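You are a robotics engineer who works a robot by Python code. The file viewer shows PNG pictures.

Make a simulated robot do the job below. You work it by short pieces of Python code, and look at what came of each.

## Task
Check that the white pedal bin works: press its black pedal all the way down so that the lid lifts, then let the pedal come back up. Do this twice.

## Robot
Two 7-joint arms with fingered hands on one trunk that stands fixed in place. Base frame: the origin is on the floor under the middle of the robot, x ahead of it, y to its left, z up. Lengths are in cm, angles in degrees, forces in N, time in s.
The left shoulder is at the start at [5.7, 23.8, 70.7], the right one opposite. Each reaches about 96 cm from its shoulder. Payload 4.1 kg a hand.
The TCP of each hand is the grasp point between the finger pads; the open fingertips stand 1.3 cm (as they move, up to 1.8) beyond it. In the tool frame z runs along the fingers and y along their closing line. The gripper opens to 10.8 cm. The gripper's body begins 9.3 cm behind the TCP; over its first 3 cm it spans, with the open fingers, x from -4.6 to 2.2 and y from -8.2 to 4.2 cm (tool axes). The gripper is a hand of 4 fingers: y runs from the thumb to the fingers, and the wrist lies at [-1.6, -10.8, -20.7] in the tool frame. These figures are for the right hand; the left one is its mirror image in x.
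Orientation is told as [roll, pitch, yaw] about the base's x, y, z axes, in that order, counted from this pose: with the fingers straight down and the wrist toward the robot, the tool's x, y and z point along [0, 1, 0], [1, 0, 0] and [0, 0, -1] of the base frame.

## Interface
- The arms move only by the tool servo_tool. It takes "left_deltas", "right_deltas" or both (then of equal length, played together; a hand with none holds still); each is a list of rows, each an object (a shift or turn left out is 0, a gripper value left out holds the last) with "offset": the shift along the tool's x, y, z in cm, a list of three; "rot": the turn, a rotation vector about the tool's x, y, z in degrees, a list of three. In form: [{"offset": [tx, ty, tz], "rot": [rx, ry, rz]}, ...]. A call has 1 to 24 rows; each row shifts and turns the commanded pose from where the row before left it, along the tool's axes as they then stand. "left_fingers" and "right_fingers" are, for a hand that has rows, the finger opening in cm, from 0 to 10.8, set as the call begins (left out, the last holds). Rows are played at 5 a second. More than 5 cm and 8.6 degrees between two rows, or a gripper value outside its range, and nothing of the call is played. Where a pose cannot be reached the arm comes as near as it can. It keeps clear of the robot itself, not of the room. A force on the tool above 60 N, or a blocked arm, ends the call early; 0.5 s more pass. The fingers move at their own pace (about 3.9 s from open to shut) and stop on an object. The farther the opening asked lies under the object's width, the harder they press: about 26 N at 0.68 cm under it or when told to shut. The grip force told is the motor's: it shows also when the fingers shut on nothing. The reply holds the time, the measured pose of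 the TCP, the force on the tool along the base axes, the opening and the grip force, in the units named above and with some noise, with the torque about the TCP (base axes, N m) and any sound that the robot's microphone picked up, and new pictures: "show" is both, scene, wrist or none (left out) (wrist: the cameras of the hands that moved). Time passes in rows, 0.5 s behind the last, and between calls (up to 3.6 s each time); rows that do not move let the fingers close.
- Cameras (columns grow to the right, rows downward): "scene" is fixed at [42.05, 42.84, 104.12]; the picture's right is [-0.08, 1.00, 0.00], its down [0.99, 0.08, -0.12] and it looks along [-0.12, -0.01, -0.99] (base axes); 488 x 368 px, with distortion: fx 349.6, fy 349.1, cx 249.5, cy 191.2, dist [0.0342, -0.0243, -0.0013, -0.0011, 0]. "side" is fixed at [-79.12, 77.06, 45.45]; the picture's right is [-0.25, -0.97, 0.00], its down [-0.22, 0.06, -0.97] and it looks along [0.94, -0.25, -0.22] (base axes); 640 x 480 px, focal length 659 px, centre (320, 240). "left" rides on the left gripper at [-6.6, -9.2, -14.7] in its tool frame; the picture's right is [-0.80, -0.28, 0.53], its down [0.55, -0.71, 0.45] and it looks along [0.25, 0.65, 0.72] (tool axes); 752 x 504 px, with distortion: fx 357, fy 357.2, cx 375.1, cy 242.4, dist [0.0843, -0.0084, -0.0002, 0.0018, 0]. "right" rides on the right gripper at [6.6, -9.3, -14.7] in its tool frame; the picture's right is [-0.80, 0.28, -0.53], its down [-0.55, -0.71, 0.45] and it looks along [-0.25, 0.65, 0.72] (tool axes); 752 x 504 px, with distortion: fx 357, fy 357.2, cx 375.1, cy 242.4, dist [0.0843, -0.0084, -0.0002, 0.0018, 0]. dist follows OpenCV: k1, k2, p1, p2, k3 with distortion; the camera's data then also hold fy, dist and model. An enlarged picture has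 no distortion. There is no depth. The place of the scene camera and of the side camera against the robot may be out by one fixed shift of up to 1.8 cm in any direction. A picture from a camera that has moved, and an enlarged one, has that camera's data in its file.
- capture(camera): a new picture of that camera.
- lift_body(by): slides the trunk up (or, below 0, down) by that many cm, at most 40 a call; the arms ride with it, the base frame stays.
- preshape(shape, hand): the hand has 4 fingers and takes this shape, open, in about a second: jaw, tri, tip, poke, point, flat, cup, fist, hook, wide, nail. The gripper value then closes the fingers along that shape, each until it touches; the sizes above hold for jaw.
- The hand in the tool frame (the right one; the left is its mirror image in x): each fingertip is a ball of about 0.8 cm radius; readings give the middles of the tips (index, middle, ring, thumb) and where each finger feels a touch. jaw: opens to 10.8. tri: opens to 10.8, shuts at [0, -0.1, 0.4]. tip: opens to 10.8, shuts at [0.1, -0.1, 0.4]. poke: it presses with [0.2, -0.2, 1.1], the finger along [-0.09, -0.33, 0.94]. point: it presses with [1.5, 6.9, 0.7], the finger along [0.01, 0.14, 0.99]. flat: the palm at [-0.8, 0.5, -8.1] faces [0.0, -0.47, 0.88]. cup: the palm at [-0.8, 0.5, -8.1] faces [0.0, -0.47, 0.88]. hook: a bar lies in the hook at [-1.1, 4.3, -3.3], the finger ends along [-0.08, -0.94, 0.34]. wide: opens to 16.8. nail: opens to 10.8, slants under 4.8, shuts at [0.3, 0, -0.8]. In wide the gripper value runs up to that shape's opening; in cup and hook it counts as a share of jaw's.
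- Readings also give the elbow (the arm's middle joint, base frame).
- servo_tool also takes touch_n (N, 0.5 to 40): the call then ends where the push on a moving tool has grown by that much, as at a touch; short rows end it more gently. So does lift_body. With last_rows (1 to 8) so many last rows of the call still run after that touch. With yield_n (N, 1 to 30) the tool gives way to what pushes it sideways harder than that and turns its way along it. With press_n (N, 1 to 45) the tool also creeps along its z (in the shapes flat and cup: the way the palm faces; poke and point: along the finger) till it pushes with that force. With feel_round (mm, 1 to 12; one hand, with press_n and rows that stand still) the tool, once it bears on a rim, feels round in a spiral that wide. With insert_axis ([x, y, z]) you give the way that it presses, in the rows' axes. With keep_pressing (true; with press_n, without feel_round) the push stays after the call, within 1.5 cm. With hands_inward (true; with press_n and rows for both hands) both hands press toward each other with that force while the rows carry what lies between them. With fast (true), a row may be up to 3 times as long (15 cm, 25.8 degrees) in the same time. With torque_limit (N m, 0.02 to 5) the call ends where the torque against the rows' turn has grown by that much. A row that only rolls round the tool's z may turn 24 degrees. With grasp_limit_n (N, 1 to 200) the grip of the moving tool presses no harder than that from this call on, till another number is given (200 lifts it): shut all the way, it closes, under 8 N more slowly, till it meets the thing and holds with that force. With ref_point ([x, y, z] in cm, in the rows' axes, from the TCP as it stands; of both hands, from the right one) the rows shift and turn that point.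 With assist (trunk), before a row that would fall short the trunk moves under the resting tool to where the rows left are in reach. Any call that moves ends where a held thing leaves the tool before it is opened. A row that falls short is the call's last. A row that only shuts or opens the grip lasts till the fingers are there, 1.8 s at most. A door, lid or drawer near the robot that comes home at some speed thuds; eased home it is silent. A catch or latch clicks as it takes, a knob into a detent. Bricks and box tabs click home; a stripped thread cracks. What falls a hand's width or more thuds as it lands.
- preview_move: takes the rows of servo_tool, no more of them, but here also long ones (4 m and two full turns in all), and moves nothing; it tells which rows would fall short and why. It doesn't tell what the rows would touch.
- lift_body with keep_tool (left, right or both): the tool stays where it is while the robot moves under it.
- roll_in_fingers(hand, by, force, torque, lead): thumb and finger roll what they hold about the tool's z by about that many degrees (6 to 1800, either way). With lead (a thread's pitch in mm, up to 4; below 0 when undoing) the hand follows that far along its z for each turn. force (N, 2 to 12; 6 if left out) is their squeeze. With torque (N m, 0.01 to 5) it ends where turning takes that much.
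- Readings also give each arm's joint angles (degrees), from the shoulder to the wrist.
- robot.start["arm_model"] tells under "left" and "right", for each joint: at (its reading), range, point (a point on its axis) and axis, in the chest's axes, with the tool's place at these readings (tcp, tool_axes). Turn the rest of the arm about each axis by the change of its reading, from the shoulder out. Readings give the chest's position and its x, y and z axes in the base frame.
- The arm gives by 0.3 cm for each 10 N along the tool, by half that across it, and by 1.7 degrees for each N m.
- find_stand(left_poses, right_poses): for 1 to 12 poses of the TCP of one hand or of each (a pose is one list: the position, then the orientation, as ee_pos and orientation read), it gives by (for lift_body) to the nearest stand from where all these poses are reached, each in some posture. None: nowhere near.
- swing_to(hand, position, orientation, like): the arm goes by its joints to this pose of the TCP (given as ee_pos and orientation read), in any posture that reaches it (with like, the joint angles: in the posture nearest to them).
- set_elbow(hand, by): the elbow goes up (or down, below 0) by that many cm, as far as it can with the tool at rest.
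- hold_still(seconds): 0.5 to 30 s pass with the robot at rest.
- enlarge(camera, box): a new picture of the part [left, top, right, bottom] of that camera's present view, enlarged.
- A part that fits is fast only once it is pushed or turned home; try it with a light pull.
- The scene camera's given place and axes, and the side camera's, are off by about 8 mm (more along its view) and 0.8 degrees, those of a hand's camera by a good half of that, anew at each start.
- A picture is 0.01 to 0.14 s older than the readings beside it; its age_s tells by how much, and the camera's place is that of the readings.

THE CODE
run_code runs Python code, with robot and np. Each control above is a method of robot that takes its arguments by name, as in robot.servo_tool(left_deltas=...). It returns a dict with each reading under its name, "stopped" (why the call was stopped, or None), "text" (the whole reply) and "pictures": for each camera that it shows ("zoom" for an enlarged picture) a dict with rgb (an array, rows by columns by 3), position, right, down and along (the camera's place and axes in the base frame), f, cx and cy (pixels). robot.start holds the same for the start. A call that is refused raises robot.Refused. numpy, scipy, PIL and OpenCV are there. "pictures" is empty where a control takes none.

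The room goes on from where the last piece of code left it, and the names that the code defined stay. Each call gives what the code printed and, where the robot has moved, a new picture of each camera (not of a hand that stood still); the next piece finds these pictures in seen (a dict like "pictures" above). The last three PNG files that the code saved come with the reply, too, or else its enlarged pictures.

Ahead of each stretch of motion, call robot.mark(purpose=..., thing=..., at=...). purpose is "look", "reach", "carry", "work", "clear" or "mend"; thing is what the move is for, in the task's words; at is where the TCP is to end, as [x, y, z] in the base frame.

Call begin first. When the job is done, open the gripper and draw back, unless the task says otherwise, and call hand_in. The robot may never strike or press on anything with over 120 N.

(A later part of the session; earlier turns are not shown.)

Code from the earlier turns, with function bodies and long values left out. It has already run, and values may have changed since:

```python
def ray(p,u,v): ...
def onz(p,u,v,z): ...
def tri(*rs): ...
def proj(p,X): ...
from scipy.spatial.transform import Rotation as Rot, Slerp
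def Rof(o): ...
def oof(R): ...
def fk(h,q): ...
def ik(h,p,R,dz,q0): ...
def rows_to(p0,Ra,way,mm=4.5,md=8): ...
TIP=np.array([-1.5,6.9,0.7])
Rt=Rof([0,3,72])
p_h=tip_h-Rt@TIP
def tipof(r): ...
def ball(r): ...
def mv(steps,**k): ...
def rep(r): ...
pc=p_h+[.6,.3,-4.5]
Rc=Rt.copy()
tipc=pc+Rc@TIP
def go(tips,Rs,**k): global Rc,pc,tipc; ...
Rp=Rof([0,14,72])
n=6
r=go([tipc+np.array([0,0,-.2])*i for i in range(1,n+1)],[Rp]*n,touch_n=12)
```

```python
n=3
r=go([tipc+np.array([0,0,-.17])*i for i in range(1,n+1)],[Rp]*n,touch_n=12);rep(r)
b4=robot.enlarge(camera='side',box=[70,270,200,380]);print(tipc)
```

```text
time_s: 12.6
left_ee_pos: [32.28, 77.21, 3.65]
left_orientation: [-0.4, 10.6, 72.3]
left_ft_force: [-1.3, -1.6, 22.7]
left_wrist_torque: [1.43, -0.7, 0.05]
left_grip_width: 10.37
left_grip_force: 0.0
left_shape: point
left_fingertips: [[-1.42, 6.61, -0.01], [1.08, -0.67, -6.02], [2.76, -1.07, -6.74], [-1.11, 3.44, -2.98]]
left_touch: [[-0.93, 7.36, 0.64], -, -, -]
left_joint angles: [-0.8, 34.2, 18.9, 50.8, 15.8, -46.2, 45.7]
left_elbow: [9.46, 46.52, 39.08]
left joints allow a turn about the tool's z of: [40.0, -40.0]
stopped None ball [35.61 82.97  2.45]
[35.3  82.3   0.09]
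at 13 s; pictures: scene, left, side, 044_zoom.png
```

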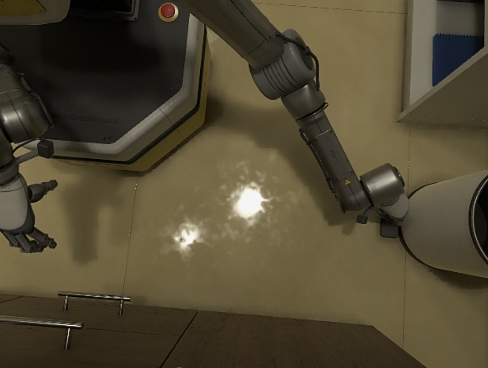

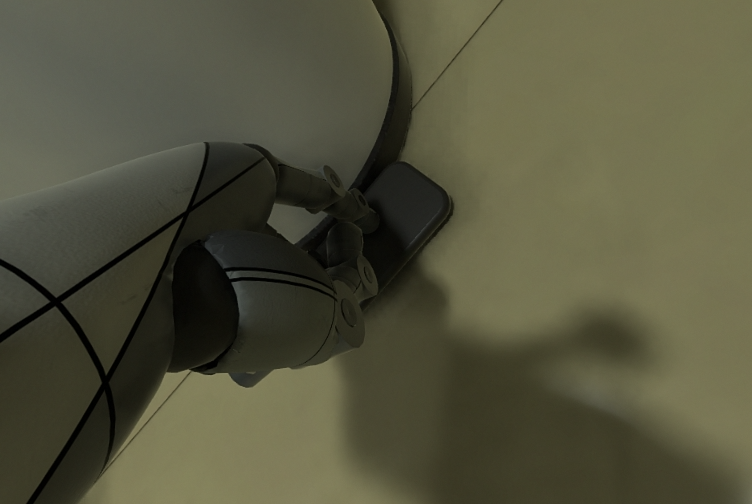

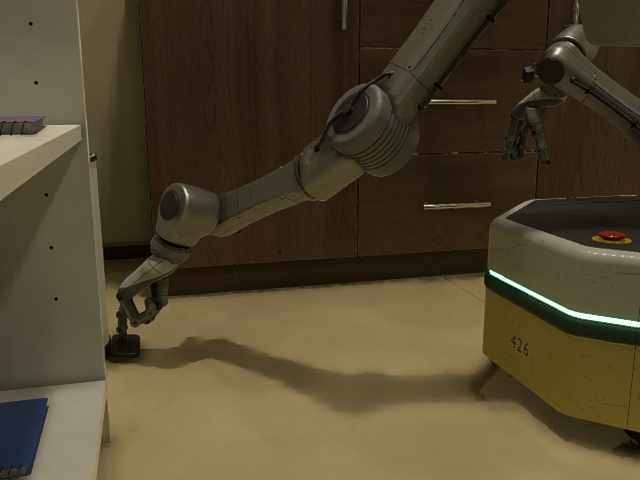

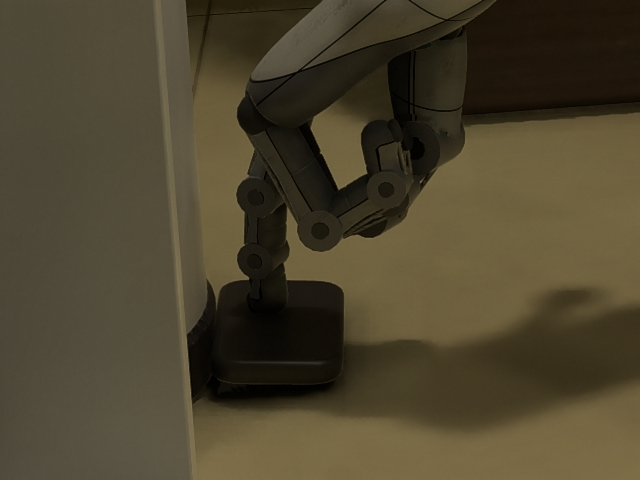

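```python
top=np.array([35.3,82.3,5.4])
robot.mark(purpose='work',thing='black pedal: let it come back up (first time)',at=(top-Rp@TIP).round(1).tolist())
n=14;t0=tipc.copy()
r=go([t0+(top-t0)*i/n for i in range(1,n+1)],[Rp]*n);rep(r)
b5=robot.enlarge(camera='side',box=[70,290,170,380])
a5=robot.enlarge(camera='scene',box=[328,150,488,290])
```

```text
time_s: 16.5
left_ee_pos: [31.88, 76.64, 7.97]
left_orientation: [0.2, 13.9, 72.5]
left_ft_force: [-0.6, -0.1, -0.7]
left_wrist_torque: [0.0, -0.03, 0.02]
left_grip_width: 0.04
left_grip_force: 0.2
left_shape: point
left_fingertips: [[-1.45, 6.78, 0.04], [1.08, -0.67, -6.02], [2.76, -1.07, -6.74], [-1.11, 3.44, -2.98]]
left_joint angles: [-4.4, 35.4, 21.4, 62.6, 19.1, -58.2, 44.5]
left_elbow: [7.14, 47.14, 39.71]
left joints allow a turn about the tool's z of: [60.0, -60.0]
heard: thud
stopped None ball [35.24 82.47  6.3 ]
at 17 s; pictures: scene, left, side, 047_zoom.png, 048_zoom.png
```

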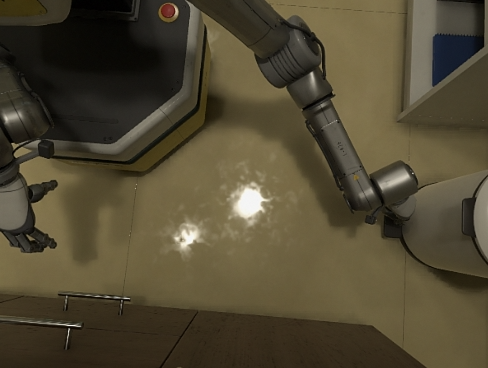

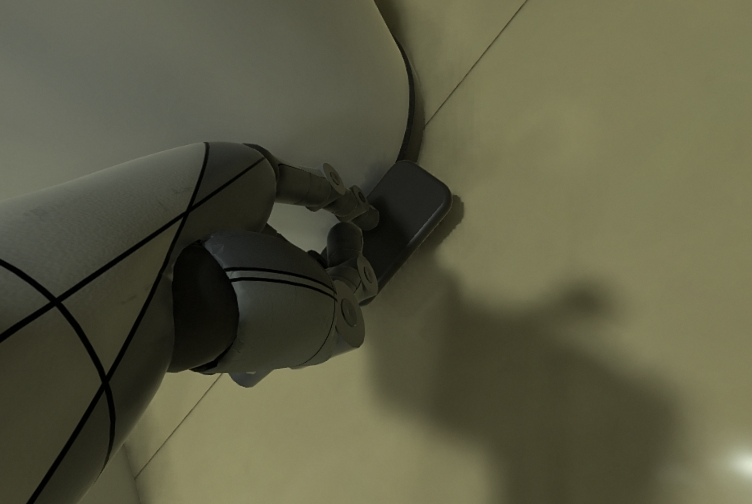

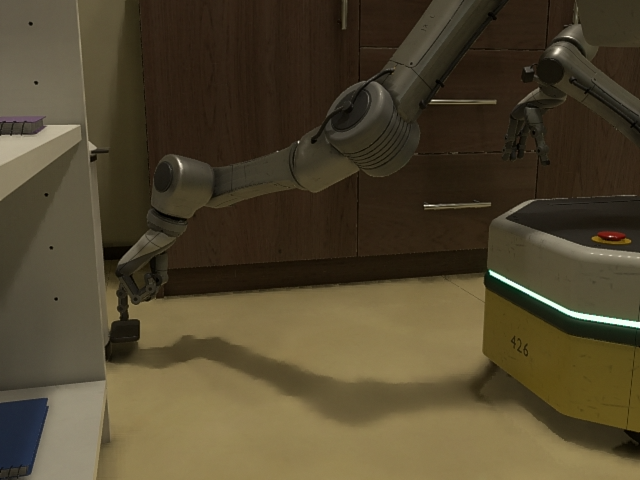

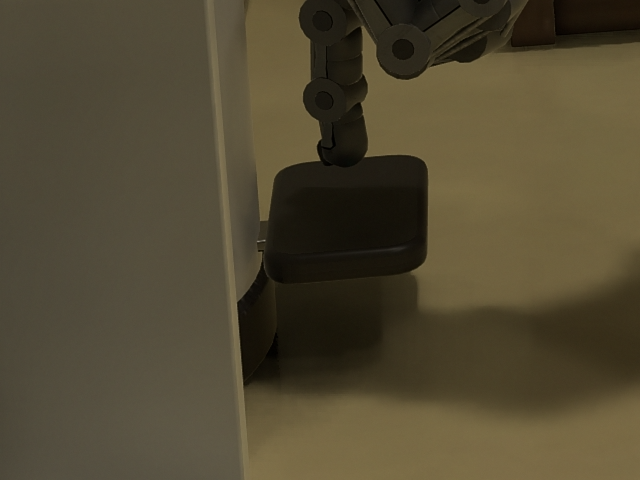

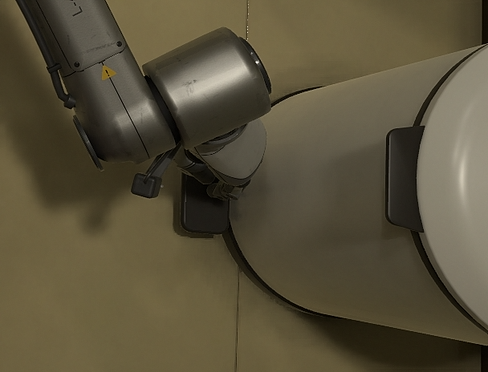

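```python
bot=np.array([35.3,82.3,0.15])
robot.mark(purpose='work',thing='black pedal: press it all the way down (second time)',at=(bot-Rp@TIP).round(1).tolist())
zs=[4.9,4.4,3.95,3.5,3.05,2.6,2.15,1.7,1.3,.95,.65,.38,.15]
r=go([[35.3,82.3,z] for z in zs],[Rp]*len(zs),touch_n=32);rep(r)
b6=robot.enlarge(camera='side',box=[70,270,200,380])
a6=robot.enlarge(camera='scene',box=[328,150,488,290])
```

```text
time_s: 19.3
left_ee_pos: [31.95, 76.97, 3.69]
left_orientation: [-0.7, 11.7, 72.0]
left_ft_force: [-4.1, -8.1, 22.5]
left_wrist_torque: [1.33, -0.71, -0.04]
left_grip_width: 0.04
left_grip_force: 0.0
left_shape: point
left_fingertips: [[-1.52, 6.84, 0.06], [1.08, -0.67, -6.02], [2.76, -1.07, -6.74], [-1.11, 3.44, -2.98]]
left_touch: [[-1.2, 7.68, 0.45], -, -, -]
left_joint angles: [-0.8, 34.4, 19.4, 51.1, 17.1, -47.3, 44.2]
left_elbow: [9.21, 46.56, 39.32]
left joints allow a turn about the tool's z of: [40.0, -40.0]
heard: click
stopped None ball [35.46 82.86  2.26]
at 19 s; pictures: scene, left, side, 051_zoom.png, 052_zoom.png
```

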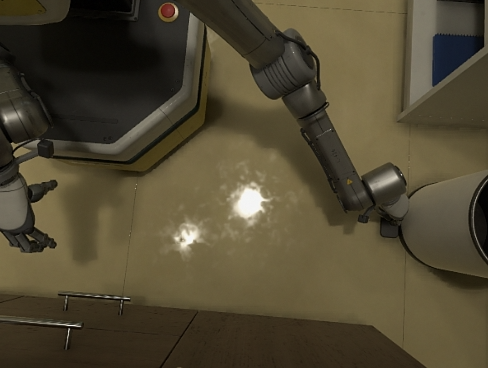

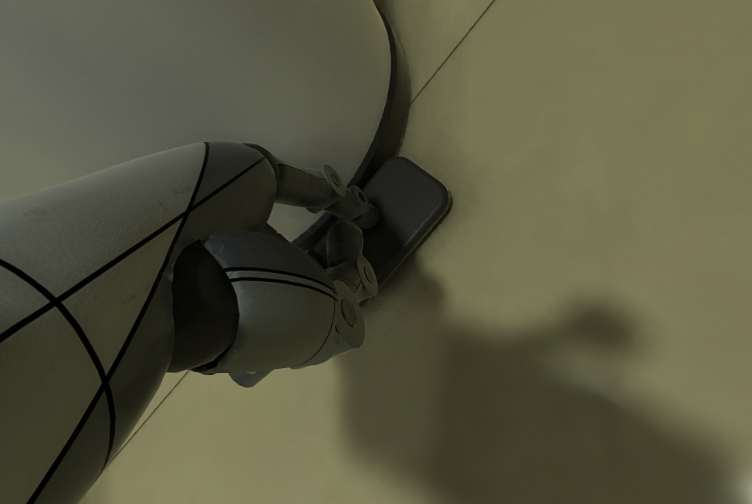

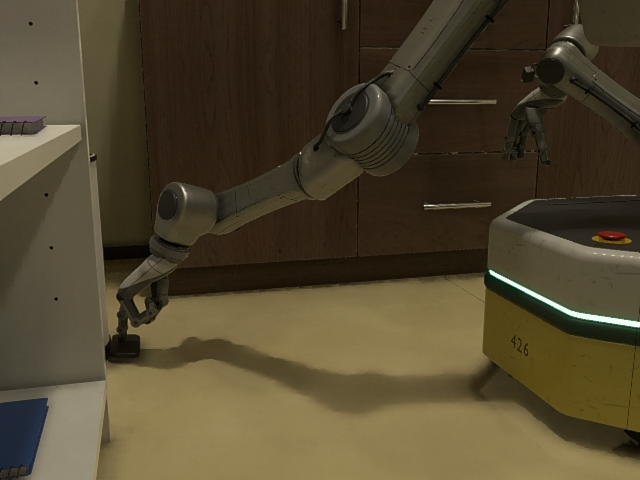

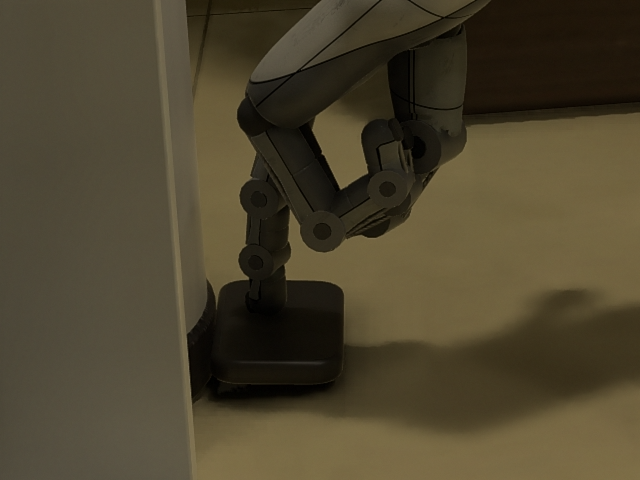

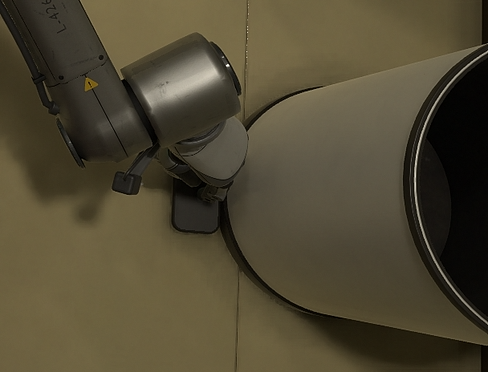

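```python
robot.mark(purpose='work',thing='black pedal: let it come back up (second time)',at=(np.array([35.3,82.3,4.8])-Rp@TIP).round(1).tolist())
zs=[.55,.95,1.3,1.6,1.85,2.05,2.2,2.35,2.48,2.6,2.7,2.8,2.9,3.0,3.1,3.2,3.3,3.4,3.5,3.62,3.78,4.0,4.35,4.8]
r=go([[35.3,82.3,z] for z in zs],[Rp]*len(zs));rep(r)
if r['stopped'] is None and np.linalg.norm(r['left_ft_force'])<3:
    t0=tipc.copy();t3=np.array([35.5,66,17.]);c1=t0+[0,-1,5];c2=t3+[0,6,-3];Re=Rof([0,3,58])
    robot.mark(purpose='clear',thing='white pedal bin',at=(t3-Re@TIP).round(1).tolist())
    sl=Slerp([0,1],Rot.from_matrix([Rp,Re]));N=9;T=[];Rs=[]
    for i in range(1,N+1):
        t=i/N;s=.5*t+.5*(3*t*t-2*t**3)
        T.append((1-s)**3*t0+3*s*(1-s)**2*c1+3*s*s*(1-s)*c2+s**3*t3);Rs.append(sl(min(s,1)).as_matrix())
    r=go(T,Rs);rep(r)
    r=robot.preshape(shape='jaw',hand='left');rep(r)
b7=robot.enlarge(camera='side',box=[70,290,170,380])
a7=robot.enlarge(camera='scene',box=[368,160,488,290])
```

```text
time_s: 24.6
left_ee_pos: [31.95, 76.8, 7.35]
left_orientation: [0.0, 14.1, 72.4]
left_ft_force: [0.6, -0.7, -0.2]
left_wrist_torque: [0.01, 0.0, 0.01]
left_grip_width: 0.04
left_grip_force: 0.0
left_shape: point
left_fingertips: [[-1.46, 6.73, 0.01], [1.08, -0.67, -6.02], [2.76, -1.07, -6.74], [-1.11, 3.44, -2.98]]
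left_joint angles: [-3.8, 35.4, 21.5, 61.0, 19.3, -57.1, 43.8]
left_elbow: [7.25, 47.09, 39.31]
left joints allow a turn about the tool's z of: [60.0, -60.0]
heard: thud
stopped None ball [35.31 82.58  5.7 ]
time_s: 26.9
left_ee_pos: [30.54, 60.86, 18.16]
left_orientation: [0.0, 3.0, 58.1]
left_ft_force: [-0.1, -0.7, -0.1]
left_wrist_torque: [-0.02, 0.0, 0.01]
left_grip_width: 10.36
left_grip_force: 0.0
left_shape: point
left_fingertips: [[-1.46, 6.73, 0.01], [1.08, -0.67, -6.02], [2.76, -1.07, -6.74], [-1.11, 3.44, -2.98]]
left_joint angles: [-23.6, 22.3, 17.2, 111.5, 3.2, -70.3, 48.2]
left_elbow: [-6.48, 38.64, 37.26]
left joints allow a turn about the tool's z of: [250.0, -200.0]
stopped None ball [35.33 65.79 17.8 ]
time_s: 27.8
left_ee_pos: [30.56, 60.88, 18.14]
left_orientation: [0.1, 3.2, 58.2]
left_ft_force: [-0.5, -0.6, 0.2]
left_wrist_torque: [-0.02, -0.02, -0.03]
left_grip_width: 9.92
left_grip_force: 0.0
left_shape: jaw
left_fingertips: [[-0.94, 6.08, 0.44], [1.02, 5.21, 0.56], [2.78, 5.55, 0.24], [0.73, -5.82, 0.36]]
left_joint angles: [-23.5, 22.3, 17.2, 111.4, 3.4, -70.4, 48.1]
left_elbow: [-6.48, 38.64, 37.26]
stopped None ball [34.54 65.52 17.36]
at 28 s; pictures: scene, left, side, 057_zoom.png, 058_zoom.png
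```

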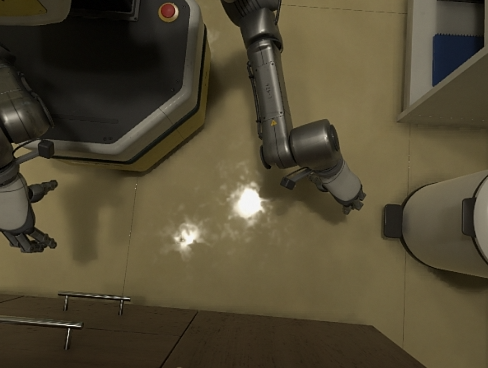

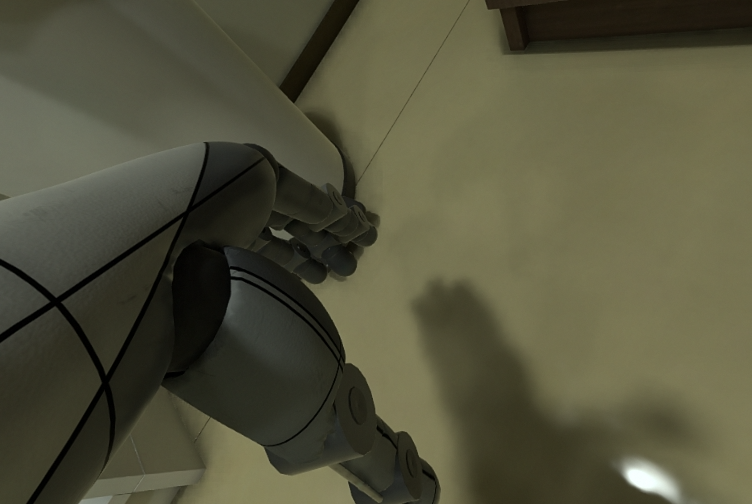

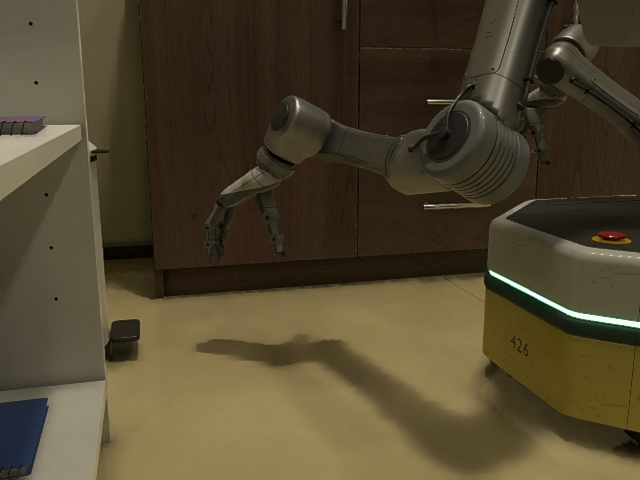

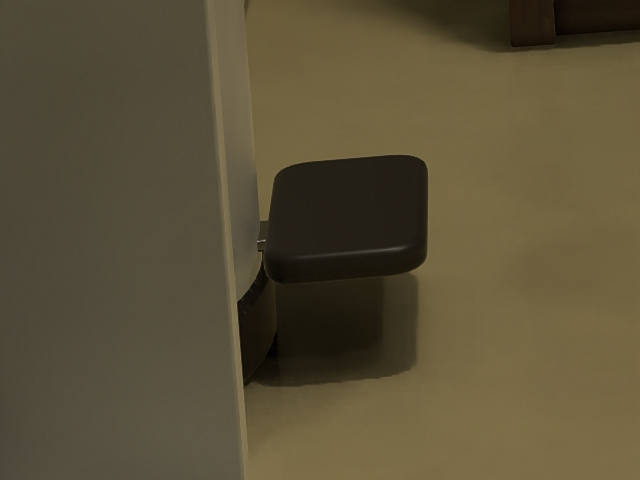

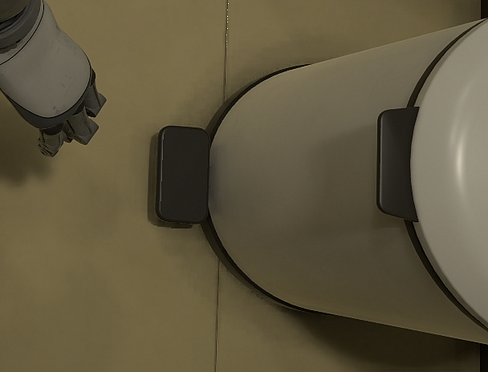

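Request:
hand_in()

```text
Handed in.
```

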